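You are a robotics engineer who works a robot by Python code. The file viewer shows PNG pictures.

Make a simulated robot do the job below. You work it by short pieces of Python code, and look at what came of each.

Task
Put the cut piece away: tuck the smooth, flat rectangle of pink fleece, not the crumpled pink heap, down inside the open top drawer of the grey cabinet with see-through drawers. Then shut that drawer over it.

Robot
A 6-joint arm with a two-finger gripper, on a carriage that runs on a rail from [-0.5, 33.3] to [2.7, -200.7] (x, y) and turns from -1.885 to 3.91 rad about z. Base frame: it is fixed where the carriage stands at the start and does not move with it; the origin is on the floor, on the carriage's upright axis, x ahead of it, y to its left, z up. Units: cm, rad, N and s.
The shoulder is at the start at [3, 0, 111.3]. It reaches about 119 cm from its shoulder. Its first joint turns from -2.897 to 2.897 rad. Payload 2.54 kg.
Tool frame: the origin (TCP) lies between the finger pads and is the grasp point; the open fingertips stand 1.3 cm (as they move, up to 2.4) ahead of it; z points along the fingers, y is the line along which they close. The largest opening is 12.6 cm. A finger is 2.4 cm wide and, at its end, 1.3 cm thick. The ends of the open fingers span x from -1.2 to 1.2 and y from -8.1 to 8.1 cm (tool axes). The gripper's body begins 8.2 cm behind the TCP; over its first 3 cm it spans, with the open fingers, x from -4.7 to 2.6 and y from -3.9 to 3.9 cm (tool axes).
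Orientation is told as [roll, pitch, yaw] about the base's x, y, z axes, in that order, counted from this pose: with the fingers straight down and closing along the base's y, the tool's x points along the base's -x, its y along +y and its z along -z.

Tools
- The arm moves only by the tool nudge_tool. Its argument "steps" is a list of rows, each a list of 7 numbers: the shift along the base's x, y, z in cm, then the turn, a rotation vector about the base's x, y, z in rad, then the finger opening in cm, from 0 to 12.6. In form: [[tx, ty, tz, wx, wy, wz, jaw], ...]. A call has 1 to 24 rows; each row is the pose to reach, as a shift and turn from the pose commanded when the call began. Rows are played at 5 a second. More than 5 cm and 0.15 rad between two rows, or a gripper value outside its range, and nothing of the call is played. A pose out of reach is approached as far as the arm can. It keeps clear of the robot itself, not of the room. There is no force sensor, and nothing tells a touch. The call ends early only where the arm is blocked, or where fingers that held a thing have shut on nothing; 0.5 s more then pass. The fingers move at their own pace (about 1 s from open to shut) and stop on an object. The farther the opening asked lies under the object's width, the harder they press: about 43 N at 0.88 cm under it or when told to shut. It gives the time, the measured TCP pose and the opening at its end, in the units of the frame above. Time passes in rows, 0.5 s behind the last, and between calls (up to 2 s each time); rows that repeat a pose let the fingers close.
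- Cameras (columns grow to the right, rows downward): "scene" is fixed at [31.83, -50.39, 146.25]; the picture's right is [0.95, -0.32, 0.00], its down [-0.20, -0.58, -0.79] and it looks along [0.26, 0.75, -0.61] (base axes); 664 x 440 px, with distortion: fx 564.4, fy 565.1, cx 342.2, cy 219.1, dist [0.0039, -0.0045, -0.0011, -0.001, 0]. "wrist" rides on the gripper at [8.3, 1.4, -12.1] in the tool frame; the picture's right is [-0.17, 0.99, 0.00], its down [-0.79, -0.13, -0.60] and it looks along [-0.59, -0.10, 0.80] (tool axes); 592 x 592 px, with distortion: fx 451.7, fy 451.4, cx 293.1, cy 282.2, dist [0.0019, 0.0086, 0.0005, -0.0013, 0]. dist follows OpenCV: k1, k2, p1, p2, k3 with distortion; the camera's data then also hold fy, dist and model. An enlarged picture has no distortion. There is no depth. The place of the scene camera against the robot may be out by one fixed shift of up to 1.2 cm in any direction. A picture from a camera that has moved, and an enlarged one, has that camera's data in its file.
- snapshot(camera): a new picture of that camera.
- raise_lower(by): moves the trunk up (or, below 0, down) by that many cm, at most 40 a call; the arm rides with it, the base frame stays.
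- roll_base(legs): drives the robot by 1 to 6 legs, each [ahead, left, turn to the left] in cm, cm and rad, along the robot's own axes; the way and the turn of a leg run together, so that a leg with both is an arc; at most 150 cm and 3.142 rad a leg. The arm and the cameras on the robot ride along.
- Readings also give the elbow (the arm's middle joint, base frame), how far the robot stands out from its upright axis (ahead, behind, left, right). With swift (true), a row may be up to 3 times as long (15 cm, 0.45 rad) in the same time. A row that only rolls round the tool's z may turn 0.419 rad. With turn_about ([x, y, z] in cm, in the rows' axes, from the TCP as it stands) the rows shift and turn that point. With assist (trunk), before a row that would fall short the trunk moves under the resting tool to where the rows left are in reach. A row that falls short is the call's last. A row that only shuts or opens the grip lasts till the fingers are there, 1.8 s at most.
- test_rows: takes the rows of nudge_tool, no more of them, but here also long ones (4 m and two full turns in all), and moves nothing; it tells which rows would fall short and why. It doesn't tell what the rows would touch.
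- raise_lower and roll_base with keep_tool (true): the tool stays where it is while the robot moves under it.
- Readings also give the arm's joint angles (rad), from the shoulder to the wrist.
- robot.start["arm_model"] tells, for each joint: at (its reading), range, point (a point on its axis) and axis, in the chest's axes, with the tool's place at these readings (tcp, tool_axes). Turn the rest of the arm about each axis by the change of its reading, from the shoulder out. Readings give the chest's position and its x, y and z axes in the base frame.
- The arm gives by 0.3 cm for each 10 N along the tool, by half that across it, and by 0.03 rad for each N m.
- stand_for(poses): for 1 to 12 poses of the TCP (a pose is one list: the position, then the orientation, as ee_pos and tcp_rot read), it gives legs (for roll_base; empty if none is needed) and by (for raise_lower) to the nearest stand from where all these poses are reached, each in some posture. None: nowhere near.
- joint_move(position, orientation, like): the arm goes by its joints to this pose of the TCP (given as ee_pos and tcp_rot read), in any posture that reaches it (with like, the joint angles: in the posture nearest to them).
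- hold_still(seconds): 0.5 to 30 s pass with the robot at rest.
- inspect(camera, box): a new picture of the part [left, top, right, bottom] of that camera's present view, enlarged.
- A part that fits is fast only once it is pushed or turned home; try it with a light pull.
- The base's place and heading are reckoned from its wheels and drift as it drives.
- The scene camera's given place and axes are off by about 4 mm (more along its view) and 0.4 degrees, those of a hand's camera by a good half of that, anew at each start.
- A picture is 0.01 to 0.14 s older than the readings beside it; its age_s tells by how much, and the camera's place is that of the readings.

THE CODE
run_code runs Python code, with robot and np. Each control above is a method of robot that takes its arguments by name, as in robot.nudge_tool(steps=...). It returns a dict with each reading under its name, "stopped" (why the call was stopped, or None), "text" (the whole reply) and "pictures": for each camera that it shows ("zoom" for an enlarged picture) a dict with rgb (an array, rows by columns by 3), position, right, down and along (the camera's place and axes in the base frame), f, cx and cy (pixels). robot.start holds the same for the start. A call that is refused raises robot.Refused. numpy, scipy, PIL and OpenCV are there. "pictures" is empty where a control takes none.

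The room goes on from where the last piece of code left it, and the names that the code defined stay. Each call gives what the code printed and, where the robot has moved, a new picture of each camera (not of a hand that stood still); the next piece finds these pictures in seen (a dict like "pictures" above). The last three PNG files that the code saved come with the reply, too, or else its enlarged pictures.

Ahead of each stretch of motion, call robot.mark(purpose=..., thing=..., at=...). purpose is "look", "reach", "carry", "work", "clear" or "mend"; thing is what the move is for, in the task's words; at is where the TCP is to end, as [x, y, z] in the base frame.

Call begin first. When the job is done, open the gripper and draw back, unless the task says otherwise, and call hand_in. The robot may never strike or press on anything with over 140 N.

Request:
begin()

```text
The code runs in /workdir/runs/start0.
clock: 0.0
ee_pos: [48.37, 1.2, 107.27]
tcp_rot: [-0.001, 0.0, -0.001]
finger_gap: 12.48
joint angles: [-0.026, 0.058, 0.0, 2.224, 0.0, 1.571, 0.026]
elbow: [5.67, 0.2, 155.8]
trunk travel left (down, up): [-33.3, 15.7]
robot x, y, heading: [0.15, -0.01, 0.001]
stands out: [53.0, 23.8, 56.5, 223.8]
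chest position: [0.12, 0.07, 111.27]
chest axes: [[1.0, 0.0, 0.0], [0.0, 1.0, 0.0], [0.0, 0.0, 1.0]]
at 0 s; pictures: scene, wrist
```

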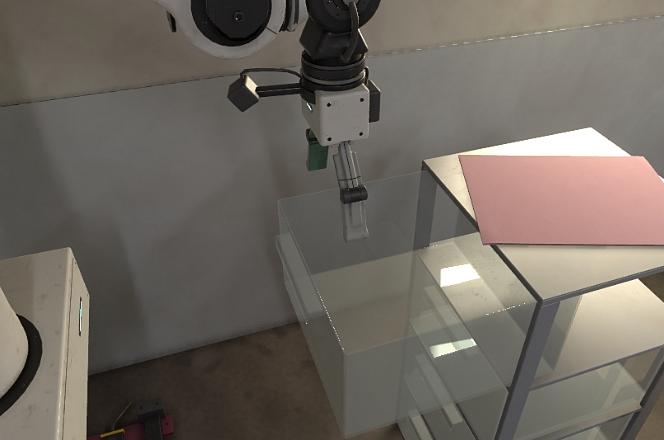

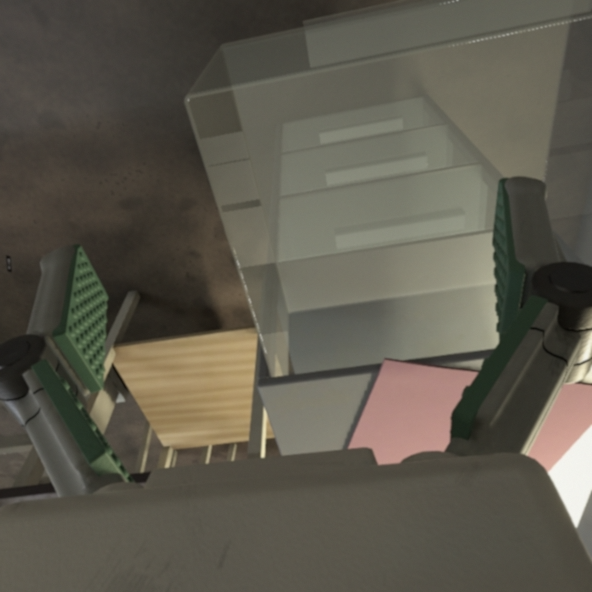

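```python
import json
s=robot.start
for k,v in s.items():
    if k not in('pictures',): print(k, v)
for c,p in s['pictures'].items():
    print(c,{k:(v if k!='rgb' else v.shape) for k,v in p.items()})
from PIL import Image
for c,p in s['pictures'].items():
    im=Image.fromarray(p['rgb']); im=im.resize((im.width*2,im.height*2),Image.LANCZOS); im.save(f'{c}0.png')
```

```text
stopped None
text clock: 0.0
ee_pos: [48.37, 1.2, 107.27]
tcp_rot: [-0.001, 0.0, -0.001]
finger_gap: 12.48
joint angles: [-0.026, 0.058, 0.0, 2.224, 0.0, 1.571, 0.026]
elbow: [5.67, 0.2, 155.8]
trunk travel left (down, up): [-33.3, 15.7]
robot x, y, heading: [0.15, -0.01, 0.001]
stands out: [53.0, 23.8, 56.5, 223.8]
chest position: [0.12, 0.07, 111.27]
chest axes: [[1.0, 0.0, 0.0], [0.0, 1.0, 0.0], [0.0, 0.0, 1.0]]
clock 0.0
ee_pos [48.37, 1.2, 107.27]
tcp_rot [-0.001, 0.0, -0.001]
finger_gap 12.48
joint angles [-0.026, 0.058, 0.0, 2.224, 0.0, 1.571, 0.026]
elbow [5.67, 0.2, 155.8]
trunk travel left (down, up) [-33.3, 15.7]
robot x, y, heading [0.15, -0.01, 0.001]
stands out [53.0, 23.8, 56.5, 223.8]
chest position [0.12, 0.07, 111.27]
chest axes [[1.0, 0.0, 0.0], [0.0, 1.0, 0.0], [0.0, 0.0, 1.0]]
arm_model {'at': [-0.02601, 0.05742, 0.0, 2.22425, -0.00017, 1.5708, 0.02618], 'range': [[-2.86234, 2.86234], [-0.90757, 1.46608], [0.0, 0.0], [0.48869, 2.9147], [-2.86234, 2.86234], [-2.00713, 2.00713], [-3.00197, 3.00197]], 'point': [[3.0, 0.0, -17.8], [3.0, 0.0, 0.0], [3.77, 0.02, 13.39], [5.57, 0.07, 44.65], [38.33, 0.92, 19.55], [48.33, 1.18, 19.55], [48.33, 1.18, 13.05]], 'axis': [[0.0, 0.0, -1.0], [0.0, 0.0, 0.0], [0.0, 0.0, 0.0], [0.0, 0.0, 0.0], [0.9997, 0.0261, 0.0], [-0.0261, 0.9997, -0.0001], [0.0, -0.0001, -1.0]], 'slides': [False, False, False, False, False, False, False], 'tcp': [48.33, 1.18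, -4.02], 'tool_axes': [[-1.0, 0.0, 0.0], [0.0, 1.0, -0.0001], [0.0, -0.0001, -1.0]]}
scene {'position': array([ 31.83, -50.39, 146.25]), 'right': array([ 0.9465, -0.3228,  0.    ]), 'down': array([-0.1976, -0.5792, -0.7909]), 'along': array([ 0.2553,  0.7485, -0.612 ]), 'f': 564.4, 'cx': 342.2, 'cy': 219.1, 'fy': 565.1, 'dist': array([ 0.0039, -0.0045, -0.0011, -0.001 ,  0.    ]), 'model': 'radial', 'age_s': 0.054, 'rgb': (440, 664, 3)}
wrist {'position': array([ 40.01,   2.58, 119.43]), 'right': array([1.646e-01, 9.864e-01, 1.000e-04]), 'down': array([ 0.791 , -0.1321,  0.5974]), 'along': array([ 0.5893, -0.0983, -0.8019]), 'f': 451.7, 'cx': 293.1, 'cy': 282.2, 'fy': 451.4, 'dist': array([ 0.0019,  0.0086,  0.0005, -0.0013,  0.    ]), 'model': 'radial', 'age_s': 0.042, 'rgb': (592, 592, 3)}
at 0 s; pictures: scene0.png, wrist0.png
```

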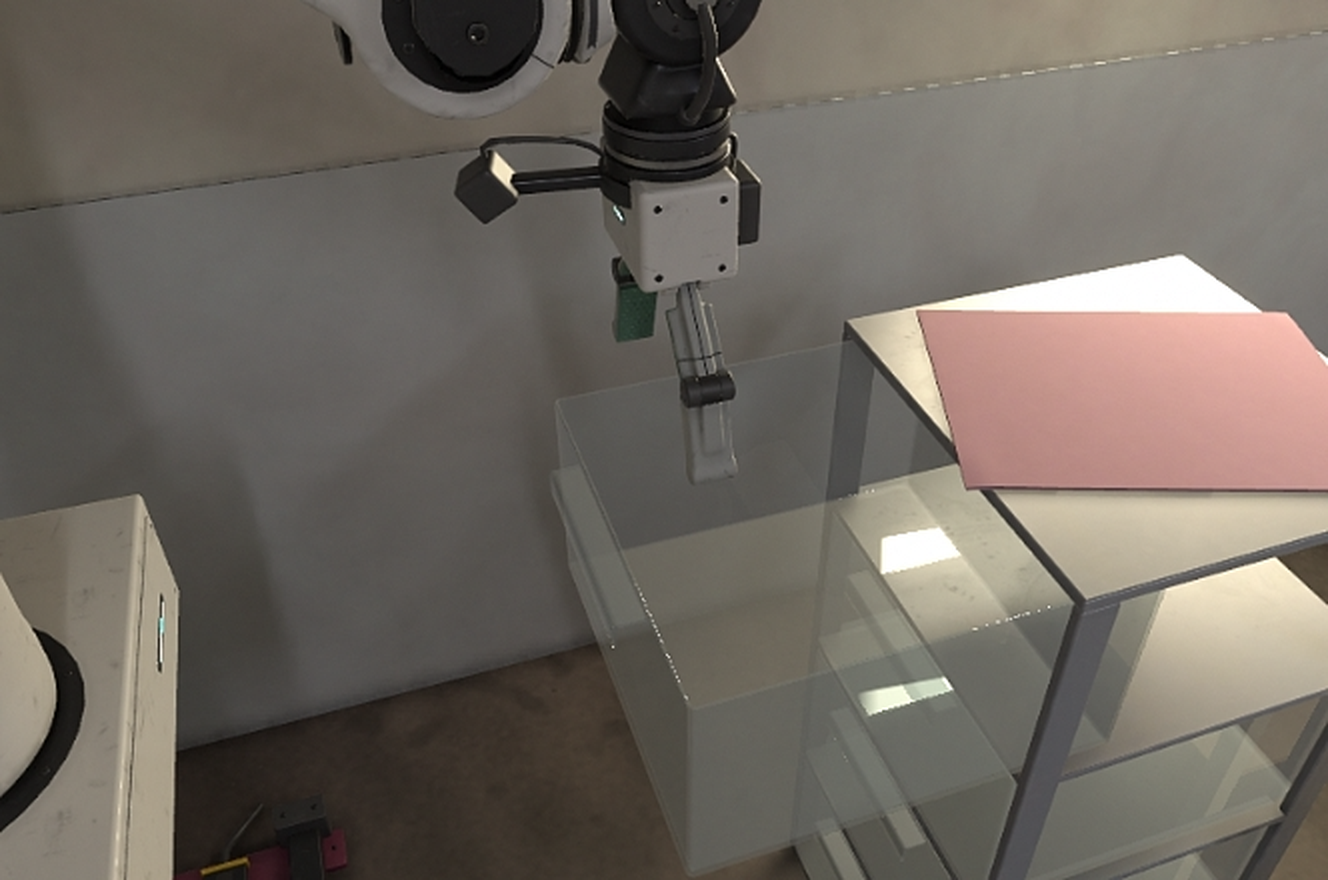

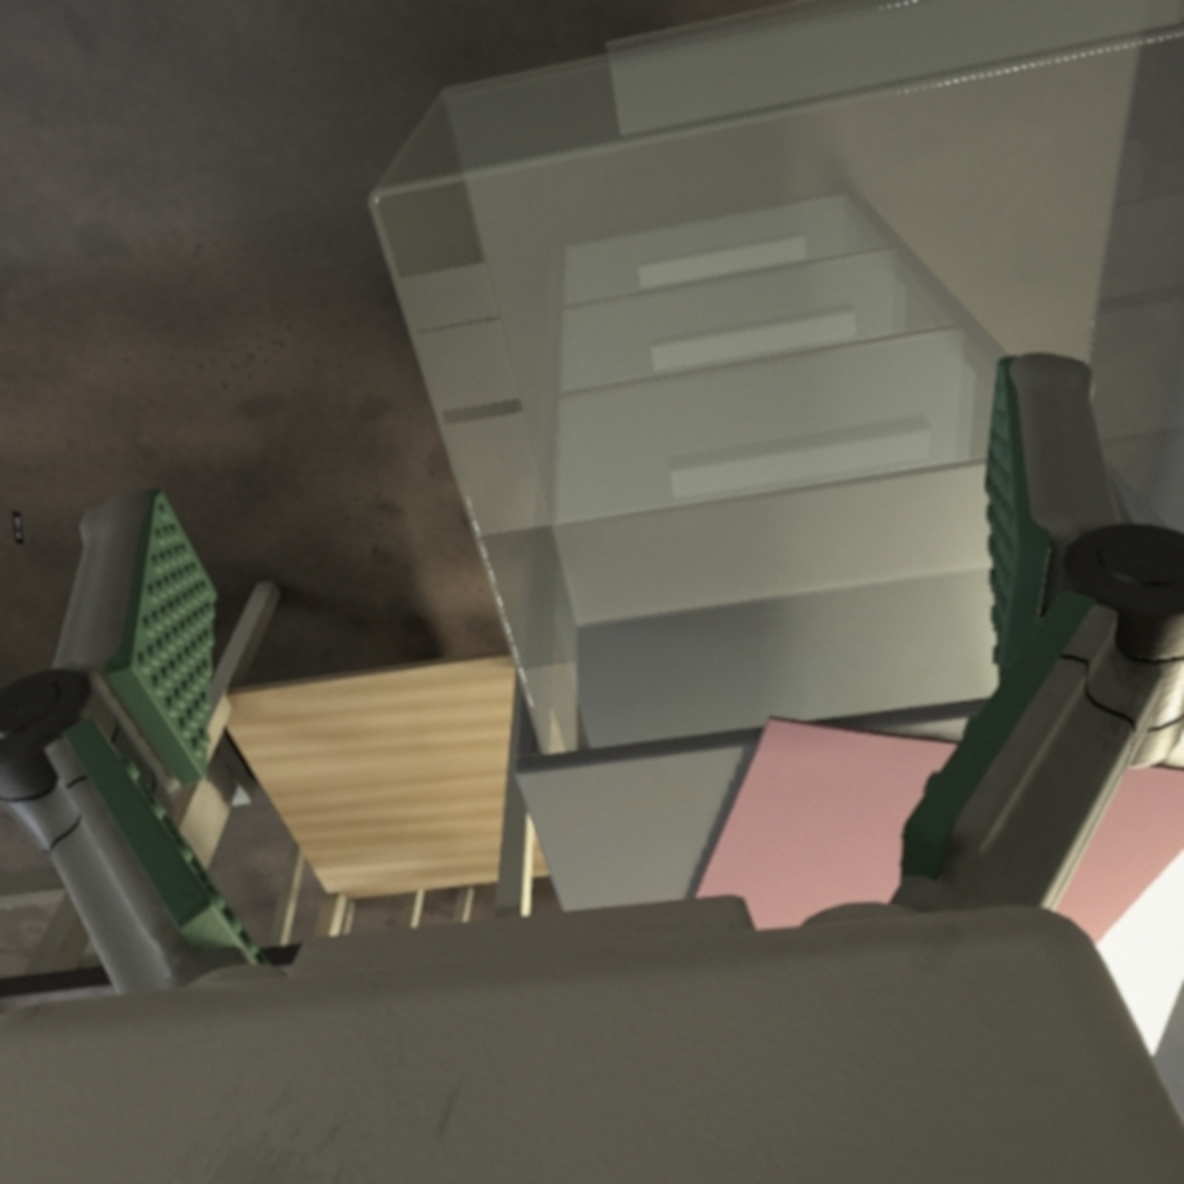

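```python
import cv2
def ray(p,u,v):
    fy=p.get('fy',p['f'])
    K=np.array([[p['f'],0,p['cx']],[0,fy,p['cy']],[0,0,1.]])
    d=np.array(p.get('dist',np.zeros(5)),float)
    xy=cv2.undistortPoints(np.array([[[u,v]]],float),K,d)[0,0]
    r=np.array(p['right'])*xy[0]+np.array(p['down'])*xy[1]+np.array(p['along'])
    return np.array(p['position'],float), r/np.linalg.norm(r)
def tri(*obs):
    A=np.zeros((3,3));b=np.zeros(3);rs=[]
    for p,u,v in obs:
        o,r=ray(p,u,v);M=np.eye(3)-np.outer(r,r);A+=M;b+=M@o;rs.append((o,M))
    X=np.linalg.solve(A,b)
    return X.round(2),[round(float(np.linalg.norm(M@(X-o))),2) for o,M in rs]
def onz(p,u,v,z):
    o,r=ray(p,u,v);return (o+r*(z-o[2])/r[2]).round(2)
def proj(p,X):
    d=np.array(X,float)-p['position'];x=d@p['right'];y=d@p['down'];z=d@p['along']
    return np.array([p['cx']+p['f']*x/z,p['cy']+p.get('fy',p['f'])*y/z])
S0=s['pictures']['scene'];W0=s['pictures']['wrist']
def h(a): return a/2-0.25
for n,a,b in [('cab corner',(1083,601),(518,772)),('drawer top',(690,705),(374,198)),('pink',(966,487),(771,718)),('drawer bot',(692,875),(445,92))]:
    print(n,tri((S0,h(a[0]),h(a[1])),(W0,h(b[0]),h(b[1]))))
Z1=robot.inspect(camera='scene',box=[410,110,664,320])['pictures']['zoom']
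Z2=robot.inspect(camera='scene',box=[250,160,560,440])['pictures']['zoom']
Z3=robot.inspect(camera='wrist',box=[240,300,500,480])['pictures']['zoom']
print(Z1['rgb'].shape,{k:v for k,v in Z1.items() if k!='rgb'})
```

```text
cab corner (array([75.92, -6.87, 88.51]), [0.45, 0.45])
drawer top (array([47.17, -5.79, 87.88]), [0.23, 0.23])
pink (array([74.1 ,  6.32, 88.71]), [0.62, 0.62])
drawer bot (array([47.24, -5.9 , 68.14]), [0.34, 0.34])
(441, 664, 3) {'position': array([ 31.83, -50.39, 146.25]), 'right': array([ 0.9465, -0.3228,  0.    ]), 'down': array([-0.1976, -0.5792, -0.7909]), 'along': array([ 0.2553,  0.7485, -0.612 ]), 'f': 1184.6, 'cx': -55.1, 'cy': 228.4, 'age_s': 0.054}
at 0 s; pictures: 002_zoom.png, 003_zoom.png, 004_zoom.png
```

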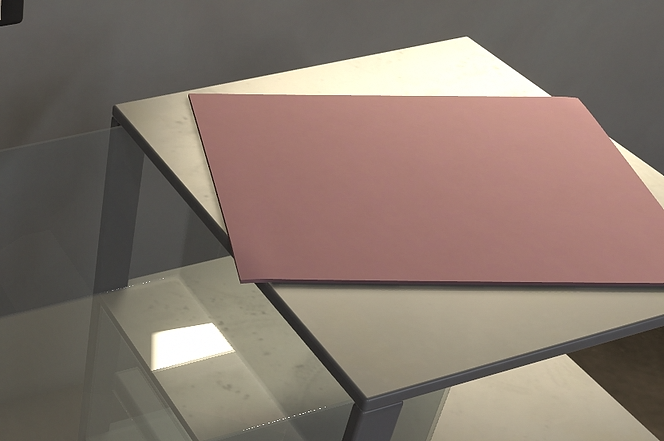

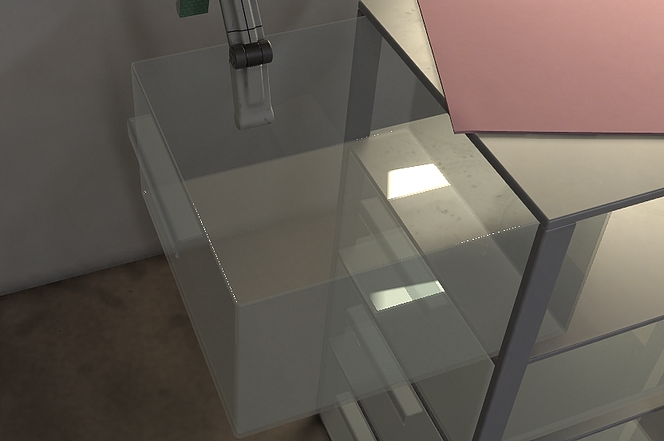

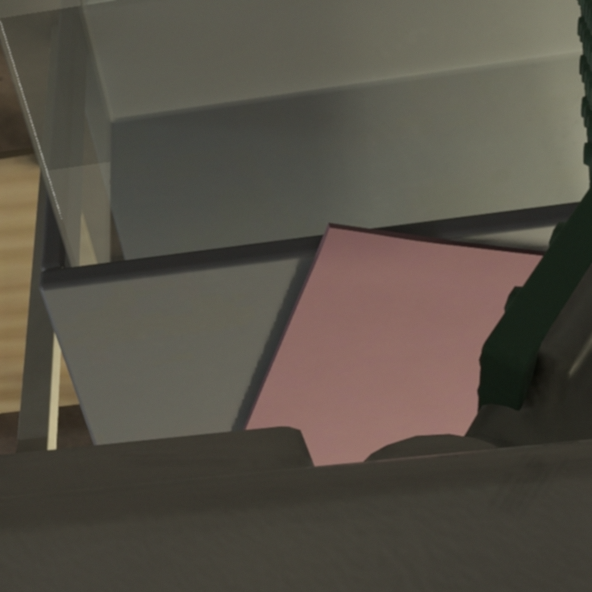

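```python
print(tri((Z1,363,400),(Z3,42,287)), tri((Z1,240,279),(Z3,329,226)))
for zt in (88.5,89):
  print('z',zt)
  for n,(u,v) in dict(FL=(114,104),BL=(468,37),FR=(363,400),back=(663,176),right=(663,319)).items(): print(n,onz(Z1,u,v,zt))
  for n,(u,v) in dict(pA=(240,279),pB=(189,94),pC=(579,98),pe1=(663,210),pe2=(663,283)).items(): print(n,onz(Z1,u,v,zt+0.4))
  for n,(u,v) in dict(dFL=(133,63),dFR=(237,303),dR=(538,222),dL=(358,16)).items(): print(n,onz(Z2,u,v,zt-.7))
Z4=robot.inspect(camera='scene',box=[455,205,565,315])['pictures']['zoom']
Z5=robot.inspect(camera='scene',box=[260,185,380,365])['pictures']['zoom']
Z6=robot.inspect(camera='wrist',box=[170,0,592,200])['pictures']['zoom']
```

```text
(array([75.92, -6.92, 88.49]), [0.4, 0.4]) (array([74.03,  6.24, 88.81]), [0.62, 0.62])
z 88.5
FL [76.72 32.94 88.5 ]
BL [115.93  33.04  88.5 ]
FR [76.4  -6.62 88.5 ]
back [115.68   7.5   88.5 ]
right [101.73  -6.72  88.5 ]
pA [74.69  6.74 88.9 ]
pB [83.74 31.71 88.9 ]
pC [117.45  19.47  88.9 ]
pe1 [111.41   3.34  88.9 ]
pe2 [104.35  -3.86  88.9 ]
dFL [47.36 29.9  87.8 ]
dFR [47.41 -5.79 87.8 ]
dR [76.2  -5.91 87.8 ]
dL [75.47 30.59 87.8 ]
z 89
FL [76.33 32.22 89.  ]
BL [115.21  32.32  89.  ]
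FR [76.01 -7.   89.  ]
back [114.95   7.    89.  ]
right [101.12  -7.1   89.  ]
pA [74.32  6.25 89.4 ]
pB [83.29 31.   89.4 ]
pC [116.7   18.86  89.4 ]
pe1 [110.71   2.87  89.4 ]
pe2 [103.72  -4.26  89.4 ]
dFL [47.23 29.21 88.3 ]
dFR [47.27 -6.17 88.3 ]
dR [75.82 -6.29 88.3 ]
dL [75.1  29.89 88.3 ]
at 0 s; pictures: 005_zoom.png, 006_zoom.png, 007_zoom.png
```

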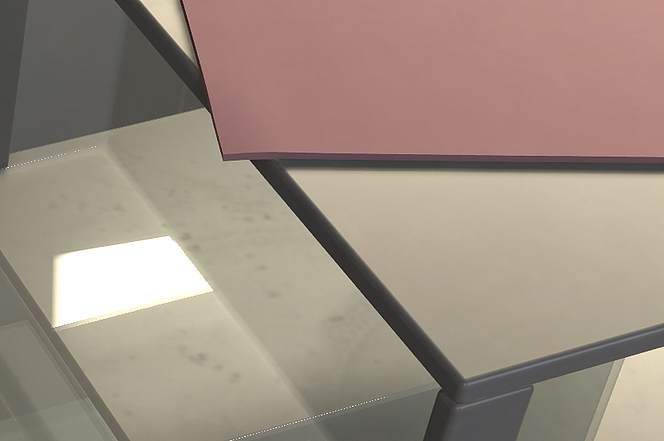

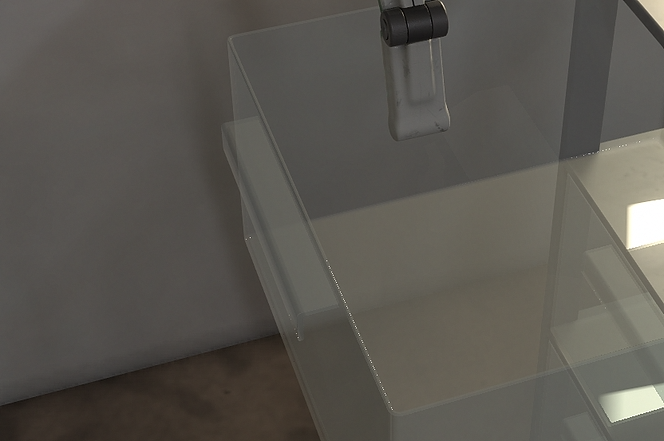

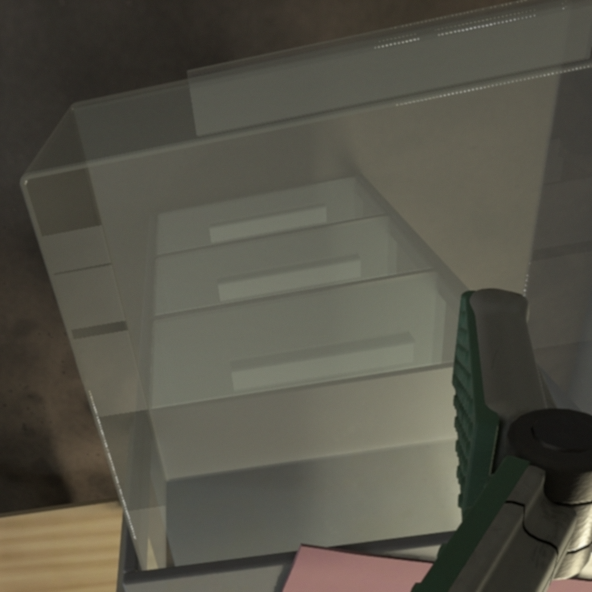

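```python
from scipy.spatial.transform import Rotation as Rot, Slerp
from scipy.interpolate import PchipInterpolator
cmd_p=np.array([48.37,1.2,107.27]); cmd_R=Rot.identity(); cmd_j=12.6
def E(r=0,p=0,y=0): return Rot.from_euler('xyz',[r,p,y])
def row(p,R,j): return [*(np.array(p,float)-cmd_p),*((R*cmd_R.inv()).as_rotvec()),float(j)]
def test(poses):
    r=robot.test_rows(steps=[[float(x) for x in row(*q)] for q in poses]); print(r['text'])
Y=np.radians(70)
test([([93.5,13.5,99],E(y=Y),8),([93.5,13.5,90.5],E(y=Y),8),([90,13.5,105],E(y=Y),0),([82,13,114],E(y=Y),0),([63,12.5,114],E(y=1.57),0),([64,12.5,76],E(y=1.57),0),([62,12.5,96],E(y=1.57),6),([40,12.5,96],E(y=1.57),0),([40,12.5,83],E(y=1.57),0),([72,12.5,83],E(y=1.57),0)])
print(onz(S0,88,375,0),onz(S0,298,322,0))
# handle
print(tri((Z5,338,309),(Z6,197,134)), tri((Z5,303,316),(Z6,189,78)), tri((Z5,302,342),(Z6,188,71)))
```

```text
would fall short: row 9, 10 (row 9: joint 3 at its end (1 is at the shoulder); short by 4.8 cm and 0.0 rad; another posture of the arm reaches the last pose; with assist the robot looks for a place from which the rows are in reach)
[-7.77 78.88  0.  ] [59.92 78.88  0.  ]
(array([46.73,  2.66, 87.12]), [0.26, 0.26]) (array([44.49,  2.61, 87.35]), [0.38, 0.38]) (array([44.41,  2.61, 85.2 ]), [0.32, 0.32])
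at 0 s; pictures: scene, wrist
```

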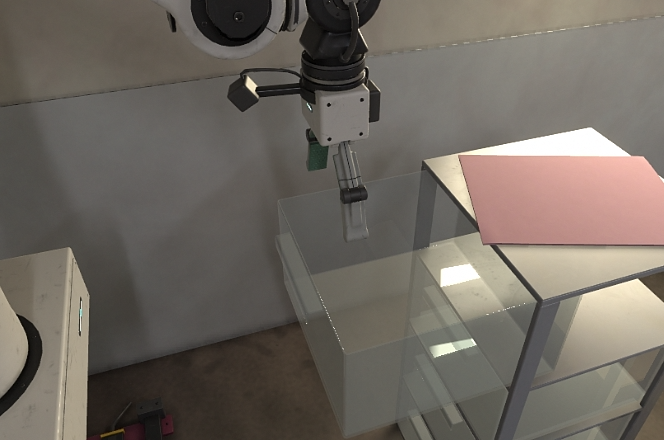

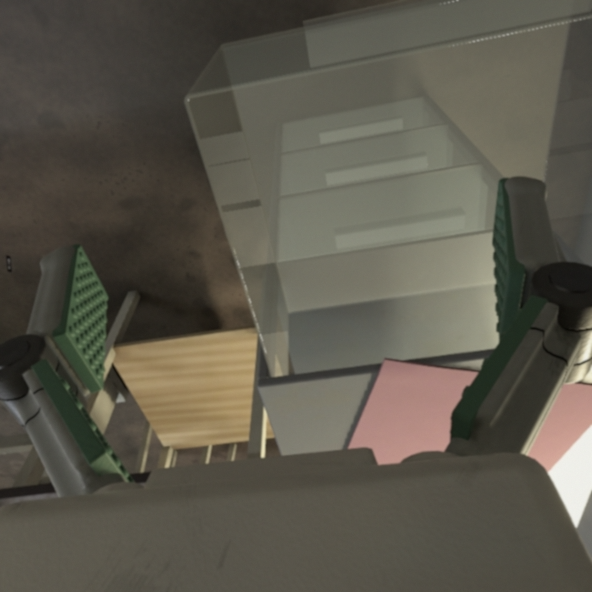

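```python
for P,pit in [([41,12.5,87],0),([41,12.5,86],0),([41,12.5,87],0.15),([41,12.5,86.5],-0.3),([40,12.5,86.5],-0.6),([41,16,87],0)]:
    print(P,pit,end=': ')
    test([([45,12.5,96],E(p=pit),0),(P,E(p=pit),0)])
Z7=robot.inspect(camera='scene',box=[290,120,400,250])['pictures']['zoom']
Z8=robot.inspect(camera='wrist',box=[452,340,592,480])['pictures']['zoom']
```

```text
[41, 12.5, 87] 0: would fall short: row 2 (row 2: joint 3 at its end (1 is at the shoulder); short by 0.4 cm and 0.0 rad; the last pose is in reach with the trunk moved by -5.0 cm; with assist the robot looks for a place from which the rows are in reach)
[41, 12.5, 86] 0: would fall short: row 2 (row 2: joint 3 at its end (1 is at the shoulder); short by 1.2 cm and 0.0 rad; the last pose is in reach with the trunk moved by -5.0 cm; with assist the robot looks for a place from which the rows are in reach)
[41, 12.5, 87] 0.15: every row is in reach
[41, 12.5, 86.5] -0.3: would fall short: row 1, 2 (row 1: the arm would meet the robot's body; short by 0.4 cm and 0.0 rad; the last pose is in reach with the trunk moved by -5.0 cm; with assist the robot looks for a place from which the rows are in reach)
[40, 12.5, 86.5] -0.6: would fall short: row 1, 2 (row 1: the arm would meet the robot's body; short by 2.5 cm and 0.087 rad; the last pose is in reach with the trunk moved by -15.0 cm; with assist the robot looks for a place from which the rows are in reach)
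[41, 16, 87] 0: every row is in reach
at 0 s; pictures: scene, wrist, 016_zoom.png, 017_zoom.png
```

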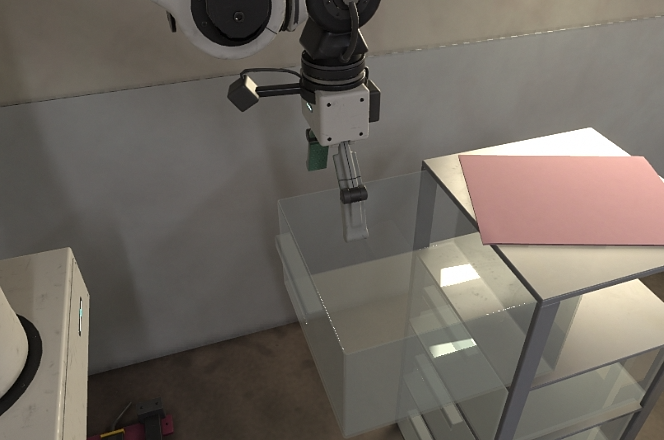

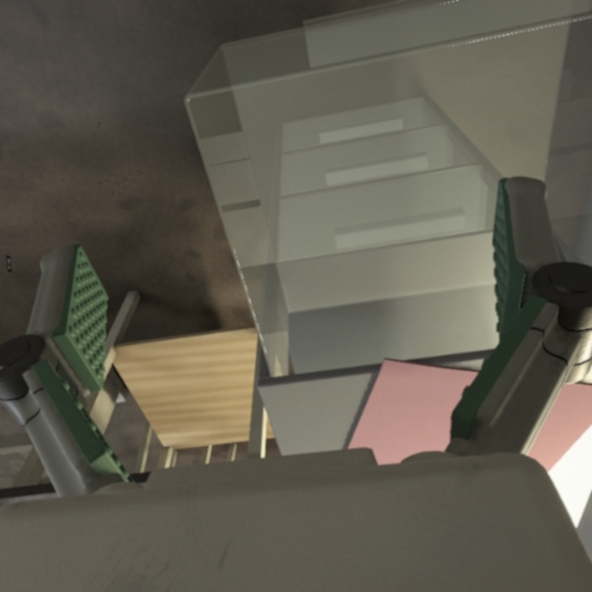

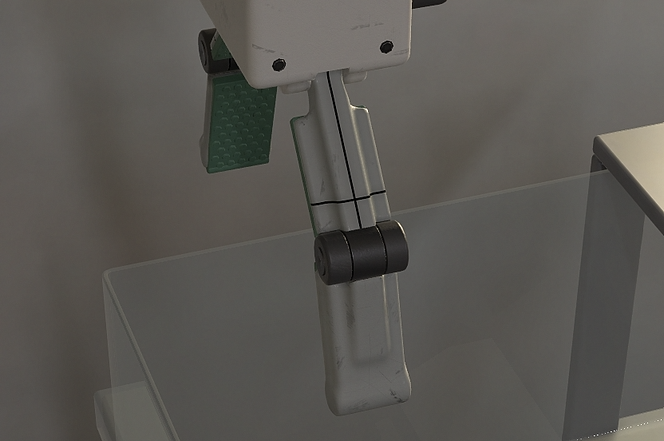

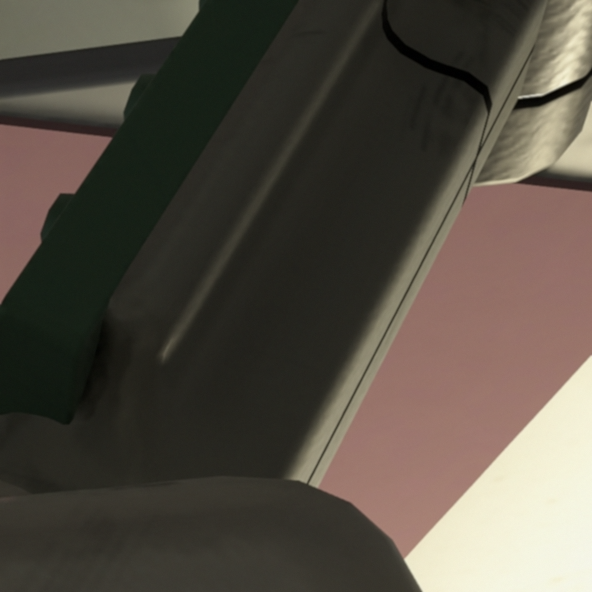

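```python
def path(wps,n=None,step=4.2,ang=0.125):
    # smooth path through waypoints (p,R,j), eased at both ends
    P=np.array([cmd_p]+[np.array(w[0],float) for w in wps]);Rs=[cmd_R]+[w[1] for w in wps];J=np.array([cmd_j]+[w[2] for w in wps],float)
    d=[max(np.linalg.norm(P[i+1]-P[i])/step,(Rs[i+1]*Rs[i].inv()).magnitude()/ang,0.05) for i in range(len(wps))]
    t=np.r_[0,np.cumsum(d)]
    if n is None: n=int(min(24,max(2,np.ceil(t[-1]+2))))
    w=np.minimum(1,np.minimum(np.arange(1,n+1),np.arange(n,0,-1))/3);u=np.cumsum(w)/w.sum()*t[-1];u=np.minimum(u,t[-1])
    fp=PchipInterpolator(t,P);fr=Slerp(t,Rot.concatenate(Rs))
    return [(fp(x),fr(x),float(np.interp(x,t,J))) for x in u]
def play(poses,**kw):
    global cmd_p,cmd_R,cmd_j,last
    r=robot.nudge_tool(steps=[[float(x) for x in row(*q)] for q in poses],**kw)
    cmd_p=np.array(poses[-1][0],float);cmd_R=poses[-1][1];cmd_j=poses[-1][2];last=r
    print('cmd',cmd_p.round(2),cmd_R.as_euler('xyz').round(3),cmd_j,'| got',r['ee_pos'],r['tcp_rot'],r['finger_gap'],'stopped',r['stopped'],'clock',r['clock'])
    if r['stopped']: print(r['text'])
    return r
robot.mark(purpose='reach',thing='flat rectangle of pink fleece',at=[93.5,13.5,97])
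r=play(path([([93.5,13.5,97],E(y=Y),8)]))
print(r['text'])
```

```text
cmd [93.5 13.5 97. ] [0.    0.    1.222] 8.0 | got [93.32, 13.37, 97.06] [0.001, 0.001, 1.219] 7.81 stopped None clock 3.4
clock: 3.4
ee_pos: [93.32, 13.37, 97.06]
tcp_rot: [0.001, 0.001, 1.219]
finger_gap: 7.81
joint angles: [-0.148, 1.159, 0.0, 1.782, 0.002, 1.571, -1.07]
elbow: [43.74, 6.06, 129.41]
joints allow a turn about the tool's z of: [4.014, -1.92]
trunk travel left (down, up): [-33.3, 15.7]
robot x, y, heading: [0.15, -0.01, 0.001]
stands out: [99.3, 23.8, 56.5, 223.8]
chest position: [0.12, 0.07, 111.27]
chest axes: [[1.0, 0.0, 0.0], [0.0, 1.0, 0.0], [0.0, 0.0, 1.0]]
at 3 s; pictures: scene, wrist
```

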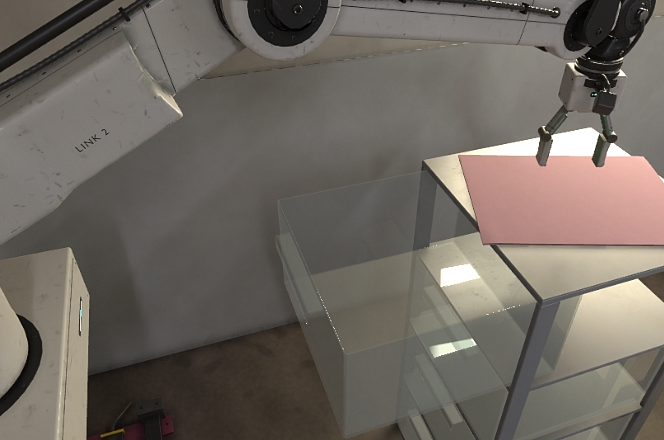

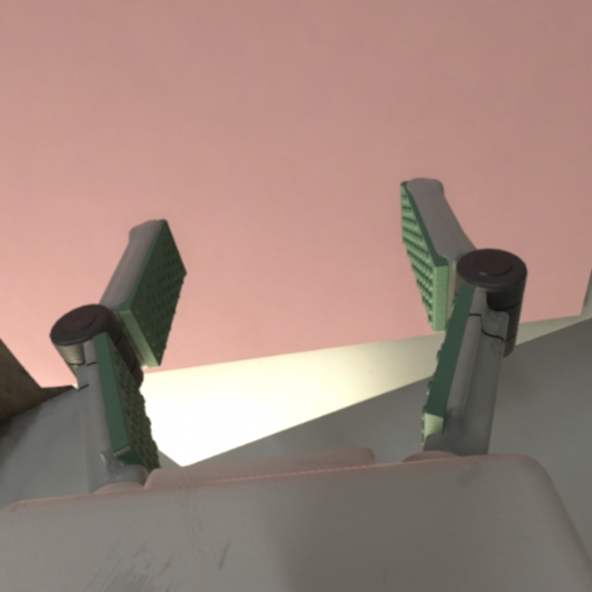

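```python
W1=seen['wrist'];S1=seen['scene'];r1=r
Z9=robot.inspect(camera='wrist',box=[492,255,592,355])['pictures']['zoom']
Z10=robot.inspect(camera='scene',box=[520,105,630,178])['pictures']['zoom']
Z11=robot.inspect(camera='wrist',box=[110,150,470,490])['pictures']['zoom']
```

```text
at 3 s; pictures: 021_zoom.png, 022_zoom.png, 023_zoom.png
```

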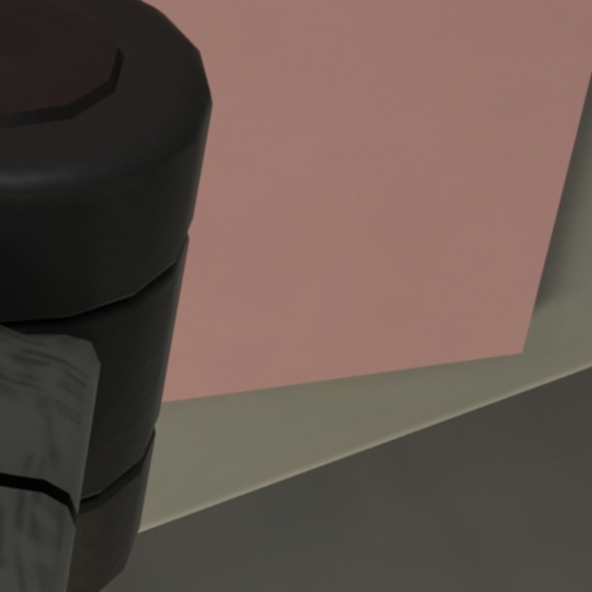

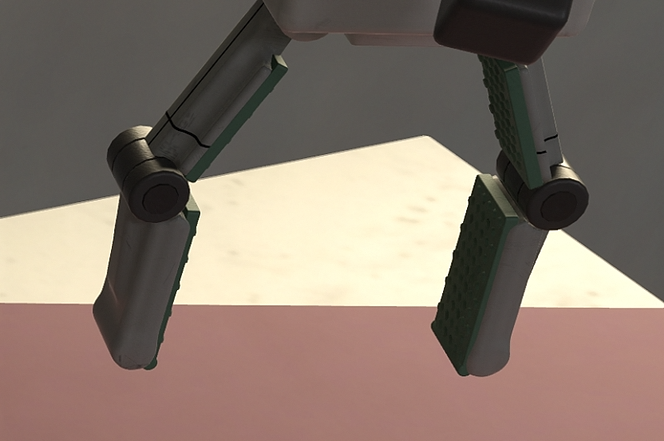

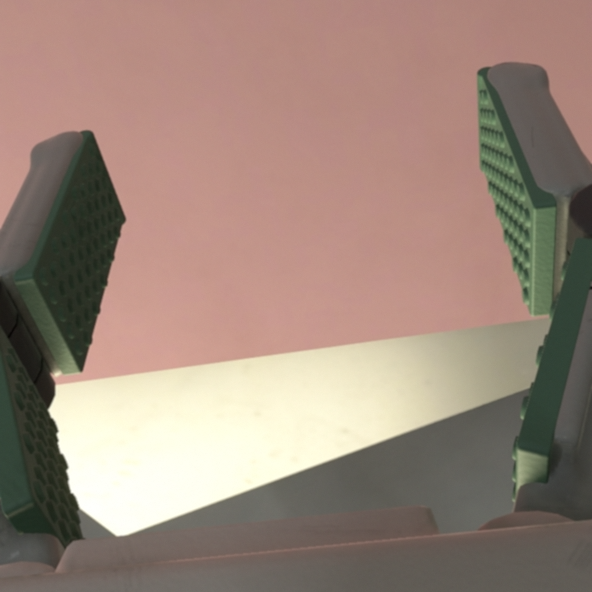

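```python
def inter(a,b,c,d):
    l=np.cross([*a,1],[*b,1]);m=np.cross([*c,1],[*d,1]);x=np.cross(l,m);return x[:2]/x[2]
B8=inter((0,126),(591,192),(405,557),(591,356));print(B8)
print('B ww',tri((Z8,*B8),(Z9,523,352)))
print('B s-w1',tri((Z1,189,94),(Z9,523,352)),'B s-w0',tri((Z1,189,94),(Z8,*B8)))
print('BL',tri((Z10,425,135),(Z11,118,537)))
# fingertips in the tool frame
T0=np.diag([-1,1,-1.])
def toolR(r): return Rot.from_euler('xyz',r['tcp_rot']).as_matrix()@T0
def ontoolx(p,r,u,v,x):
    o,d=ray(p,u,v);R=toolR(r);o=R.T@(o-np.array(r['ee_pos']));d=R.T@d
    return (o+d*(x-o[0])/d[0]).round(2)
print('tips 7.8',ontoolx(Z11,r1,91,131,1.1),ontoolx(Z11,r1,478,70,1.1),ontoolx(Z11,r1,126,220,-1.1),ontoolx(Z11,r1,480,166,-1.1))
print('tips 12.5',ontoolx(W0,s,79.5,245,1.1),ontoolx(Z6,s,462,293,1.1),ontoolx(W0,s,108,297,-1.1))
print('hinge 7.8',ontoolx(W1,r1,78,321,1.3),ontoolx(W1,r1,492,267,1.3),'12.5',ontoolx(W0,s,12,350,1.3),ontoolx(W0,s,572,278,1.3))
from scipy.optimize import least_squares
def cam_adj(p,x,kind):
    q=dict(p);A=np.array([p['right'],p['down'],p['along']]).T
    dx=x[:6] if kind=='s' else x[6:12]
    A2=A@Rot.from_rotvec(dx[3:]).as_matrix()
    q['right'],q['down'],q['along']=A2.T;q['position']=np.array(p['position'])+A@dx[:3];return q
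pts={'FR':[(Z4,'s',460,385),(Z3,'w',42,287)],'A':[(Z4,'s',223,154),(Z3,'w',329,227)],'B':[(Z1,'s',189.5,94),(Z8,'w',*B8),(Z9,'w',523,352)],'BL':[(Z10,'s',425,135),(Z11,'w',118,537)],'dFR':[(Z5,'s',391,414),(Z6,'w',22,180)],'h':[(Z5,'s',302,342),(Z6,'w',188,71)],'tipa':[(Z10,'s',461,375),(Z11,'w',91,131)],'tipb':[(Z10,'s',432,327),(Z11,'w',126,220)],'tipc':[(Z10,'s',154,369),(Z11,'w',478,70)],'tip0':[(Z7,'s',208,173),(Z6,'w',462,293)]}
X0=np.concatenate([tri(*[(p,u,v) for p,k,u,v in o])[0] for o in pts.values()])
sig=np.array([.7,.7,.8,.005,.005,.005,.15,.15,.2,.003,.003,.003])
def res(x):
    out=list(x[:12]/sig)
    for i,o in enumerate(pts.values()):
        X=x[12+3*i:15+3*i]
        for p,k,u,v in o: out+=list((proj(cam_adj(p,x,k),X)-[u,v])/p['f']/0.0015)
    return np.array(out)
sol=least_squares(res,np.r_[np.zeros(12),X0]);cal=sol.x[:12];sd=np.sqrt(np.diag(np.linalg.inv(sol.jac.T@sol.jac)))
print(cal.round(3),sol.cost)
for i,n in enumerate(pts): print(n,sol.x[12+3*i:15+3*i].round(2),sd[12+3*i:15+3*i].round(2))
```

```text
[728.54693401 207.36057131]
B ww (array([82.85, 30.93, 87.85]), [0.03, 0.03])
B s-w1 (array([83.06, 30.13, 89.28]), [0.6, 0.6]) B s-w0 (array([83.37, 31.34, 88.35]), [0.75, 0.75])
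BL (array([104.72,  21.99,  96.18]), [0.11, 0.11])
tips 7.8 [ 1.1  -4.55  2.47] [1.1  3.93 2.54] [-1.1  -4.37  2.08] [-1.1   3.86  2.25]
tips 12.5 [ 1.1  -7.6   1.67] [1.1  7.11 1.9 ] [-1.1  -7.35  1.35]
hinge 7.8 [ 1.3  -5.57 -3.09] [ 1.3   5.03 -3.12] 12.5 [ 1.3  -7.12 -3.85] [ 1.3   6.67 -3.82]
[ 0.051  0.546  0.021 -0.007 -0.002 -0.003  0.005  0.059  0.033 -0.001
 -0.     0.003] 6.560639976283114
FR [76.24 -7.21 87.75] [0.21 0.17 0.3 ]
A [74.29  6.1  87.98] [0.22 0.14 0.32]
B [82.96 30.83 88.04] [0.1  0.09 0.24]
BL [115.43  32.66  87.4 ] [2.24 2.24 1.85]
dFR [47.3  -6.18 86.48] [0.15 0.16 0.33]
h [44.41  2.69 83.51] [0.15 0.14 0.39]
tipa [97.23 10.83 94.61] [0.23 0.16 0.39]
tipb [98.04 13.12 94.64] [0.27 0.22 0.44]
tipc [89.28 13.7  94.69] [0.11 0.16 0.3 ]
tip0 [ 47.03   8.04 106.05] [0.16 0.16 0.31]
at 3 s; pictures: none, as the robot has not moved
```

```python
robot.mark(purpose='reach',thing='flat rectangle of pink fleece',at=[93.6,13.2,89.6])
r=play(path([([93.6,13.2,89.6],E(y=Y),8)],n=6))
Z12=robot.inspect(camera='scene',box=[505,150,615,223])['pictures']['zoom']
```

```text
cmd [93.6 13.2 89.6] [0.    0.    1.222] 8.0 | got [93.35, 13.29, 90.43] [-0.003, -0.003, 1.217] 7.89 stopped None clock 5.0
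at 5 s; pictures: scene, wrist, 025_zoom.png
```

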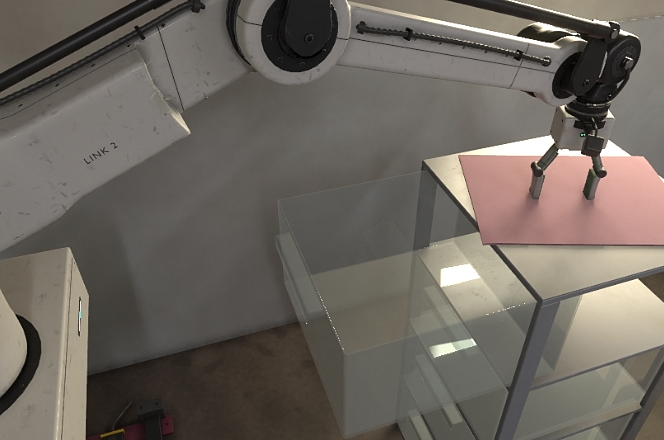

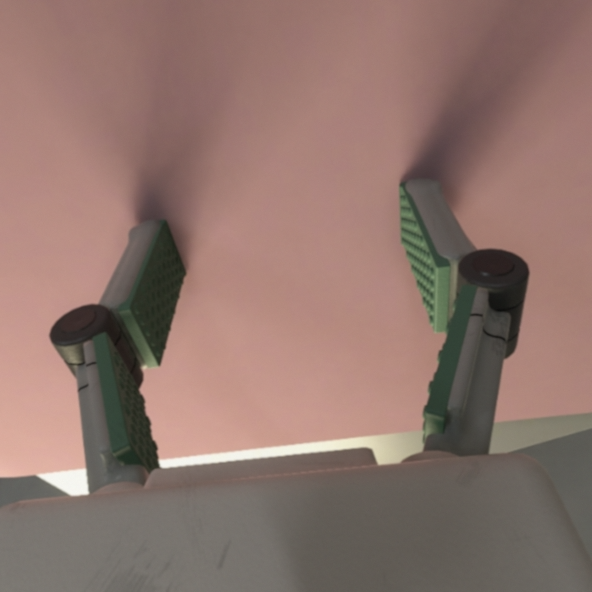

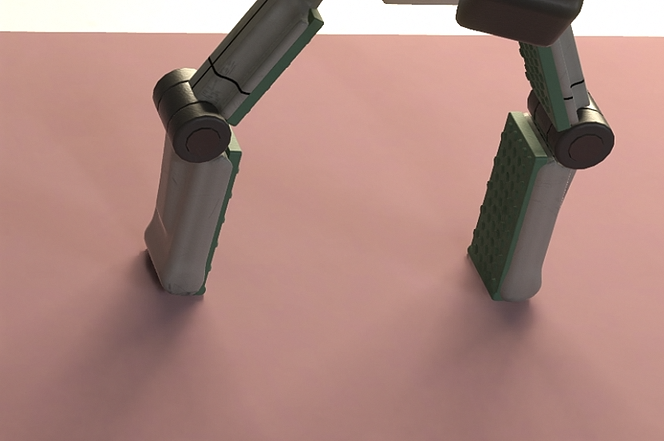

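```python
robot.mark(purpose='reach',thing='flat rectangle of pink fleece',at=[93.6,13.2,90.5])
r=play([([93.6,13.2,z],E(y=Y),j) for z,j in [(90.1,7.3),(90.25,6.0),(90.38,4.5),(90.45,3.0),(90.45,1.5),(90.45,0),(90.45,0)]])
Z13=robot.inspect(camera='scene',box=[450,120,664,262])['pictures']['zoom']
```

```text
cmd [93.6  13.2  90.45] [0.    0.    1.222] 0 | got [93.52, 13.16, 90.56] [-0.006, -0.004, 1.22] 0.62 stopped None clock 12.4
at 12 s; pictures: scene, wrist, 028_zoom.png
```

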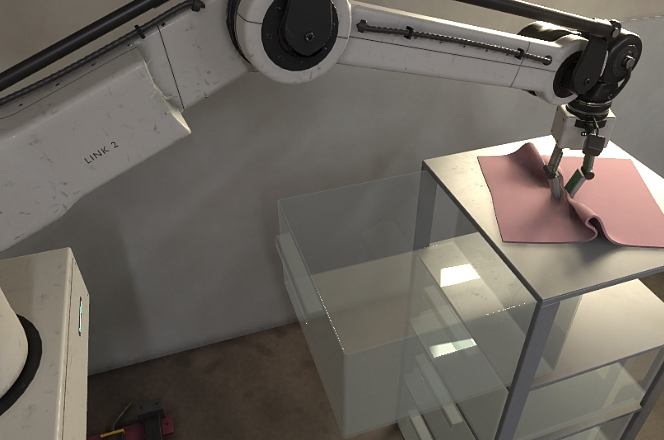

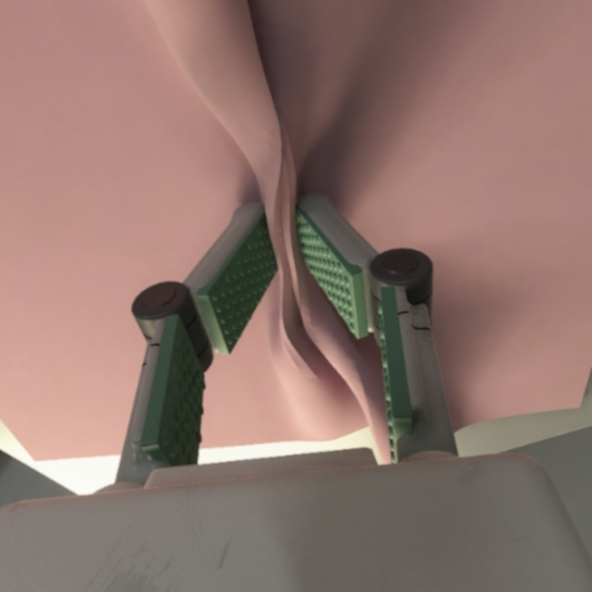

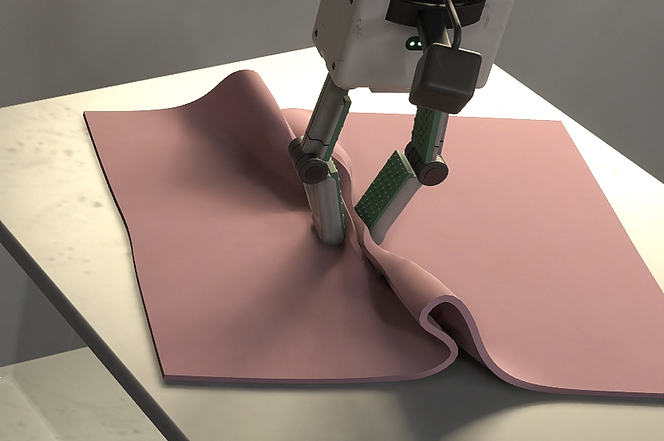

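```python
robot.mark(purpose='carry',thing='flat rectangle of pink fleece',at=[62,12.4,114])
pp=path([([93,13.2,98],E(y=Y),0),([88,13,109],E(y=Y+0.03),0),([78,12.7,114.5],E(y=Y+0.15),0),([62,12.4,114],E(y=np.pi/2),0)],n=20)
r=play(pp)
Z14=robot.inspect(camera='scene',box=[260,40,600,300])['pictures']['zoom']
```

```text
cmd [ 62.   12.4 114. ] [0.    0.    1.571] 0.0 | got [61.9, 12.27, 113.94] [0.0, -0.003, 1.564] 0.62 stopped None clock 17.0
at 17 s; pictures: scene, wrist, 031_zoom.png
```

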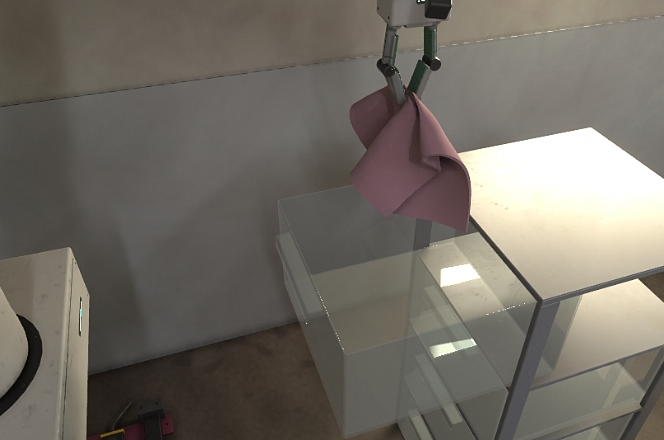

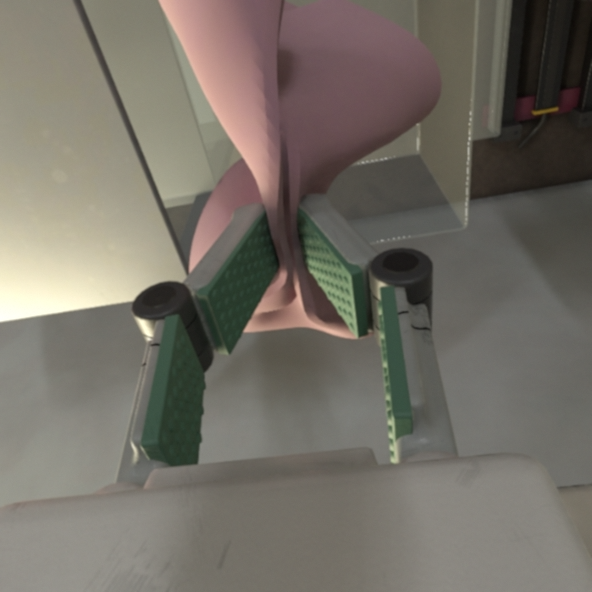

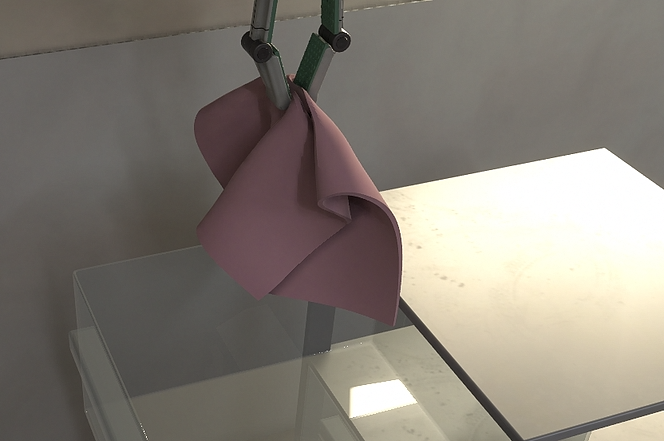

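```python
W2=seen['wrist'];S2=seen['scene']
def sph(p,u,v,c,R):
    o,d=ray(p,u,v);b=(np.array(c)-o)@d;m=np.linalg.norm(o+b*d-c);q=np.sqrt(max(R*R-m*m,0));return (o+(b-q)*d).round(1),(o+(b+q)*d).round(1),round(m,1)
Zc=cam_adj(Z14,cal,'s');c=[61.9,12.3,111.8]
for n,u,v,R in [('low',394,324,21),('low2',259,299,18),('left',197,232,13),('farleft',195,125,14),('near',345,194,13.5)]: print(n,sph(Zc,u,v,c,R))
Wc=cam_adj(W2,cal,'w')
print('dFL',tri((Wc,466,228),(cam_adj(Z7,cal,'s'),104,271)))
print('handle L',onz(Wc,500,135,85.5),'front rim',onz(Wc,471,110,86.6),'cab edge',onz(Wc,73,0,87.9),onz(Wc,180,262,87.9))
print('floor FL',onz(Wc,420,153,67))
Z2c=cam_adj(Z2,cal,'s');W0c=cam_adj(W0,cal,'w')
print('bot FR',tri((Z2c,238,437),(cam_adj(Z6,cal,'w'),73,103)))
print('bot BR',tri((Z2c,566,335),(cam_adj(Z3,cal,'w'),111,123)))
test([([63,12.4,76],E(y=np.pi/2),0),([65,12.4,72],E(y=np.pi/2),0)])
```

```text
low (array([ 61.7,  -7.3, 104.2]), array([68.9,  3.1, 94.3]), np.float64(19.4))
low2 (array([ 53.9,  -2. , 104.4]), array([59.4, 10.1, 94.1]), np.float64(15.9))
left (array([ 52.4,   7. , 104.7]), array([ 54. ,  11.4, 101.5]), np.float64(12.7))
farleft (array([ 51.2,   4.1, 115.4]), array([ 58.1,  23.7, 104.6]), np.float64(7.7))
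near (array([ 60.2,  -1.1, 111.3]), array([ 69.1,  14.3, 100.5]), np.float64(8.7))
dFL (array([47.05, 30.02, 86.13]), [0.17, 0.17])
handle L [44.48 20.93 85.5 ] front rim [47.56 17.84 86.6 ] cab edge [76.54  4.65 87.9 ] [76.34 27.7  87.9 ]
floor FL [47.48 29.3  67.  ]
bot FR (array([47.25, -6.12, 66.2 ]), [0.15, 0.15])
bot BR (array([85.35, -5.74, 65.73]), [0.21, 0.21])
every row is in reach
at 18 s; pictures: scene, wrist
```

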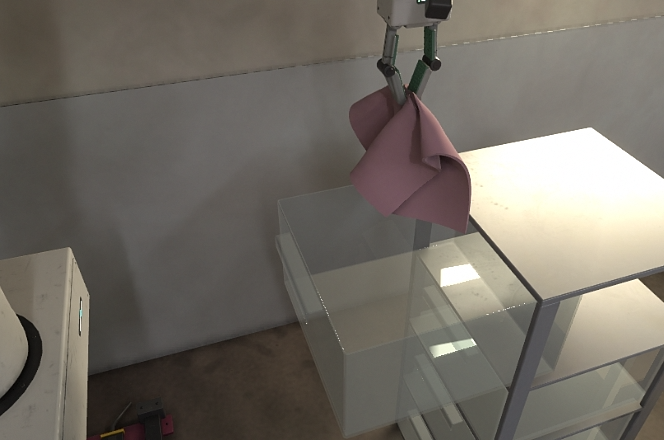

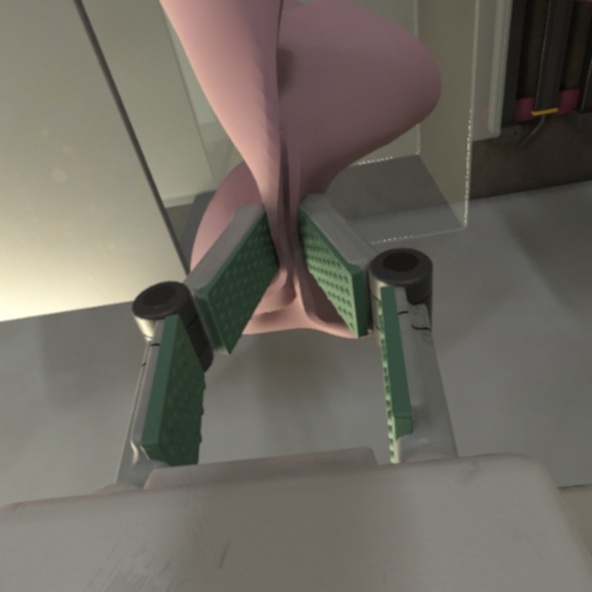

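```python
Q=E(y=np.pi/2)
robot.mark(purpose='carry',thing='flat rectangle of pink fleece',at=[64,12.4,75])
r=play(path([([62,12.4,90],Q,0),([64,12.4,75],Q,0)],n=17))
Z15=robot.inspect(camera='scene',box=[250,170,600,440])['pictures']['zoom']
```

```text
cmd [64.  12.4 75. ] [0.    0.    1.571] 0.0 | got [63.91, 12.36, 74.86] [0.001, -0.005, 1.572] 0.62 stopped None clock 21.9
at 22 s; pictures: scene, wrist, 036_zoom.png
```

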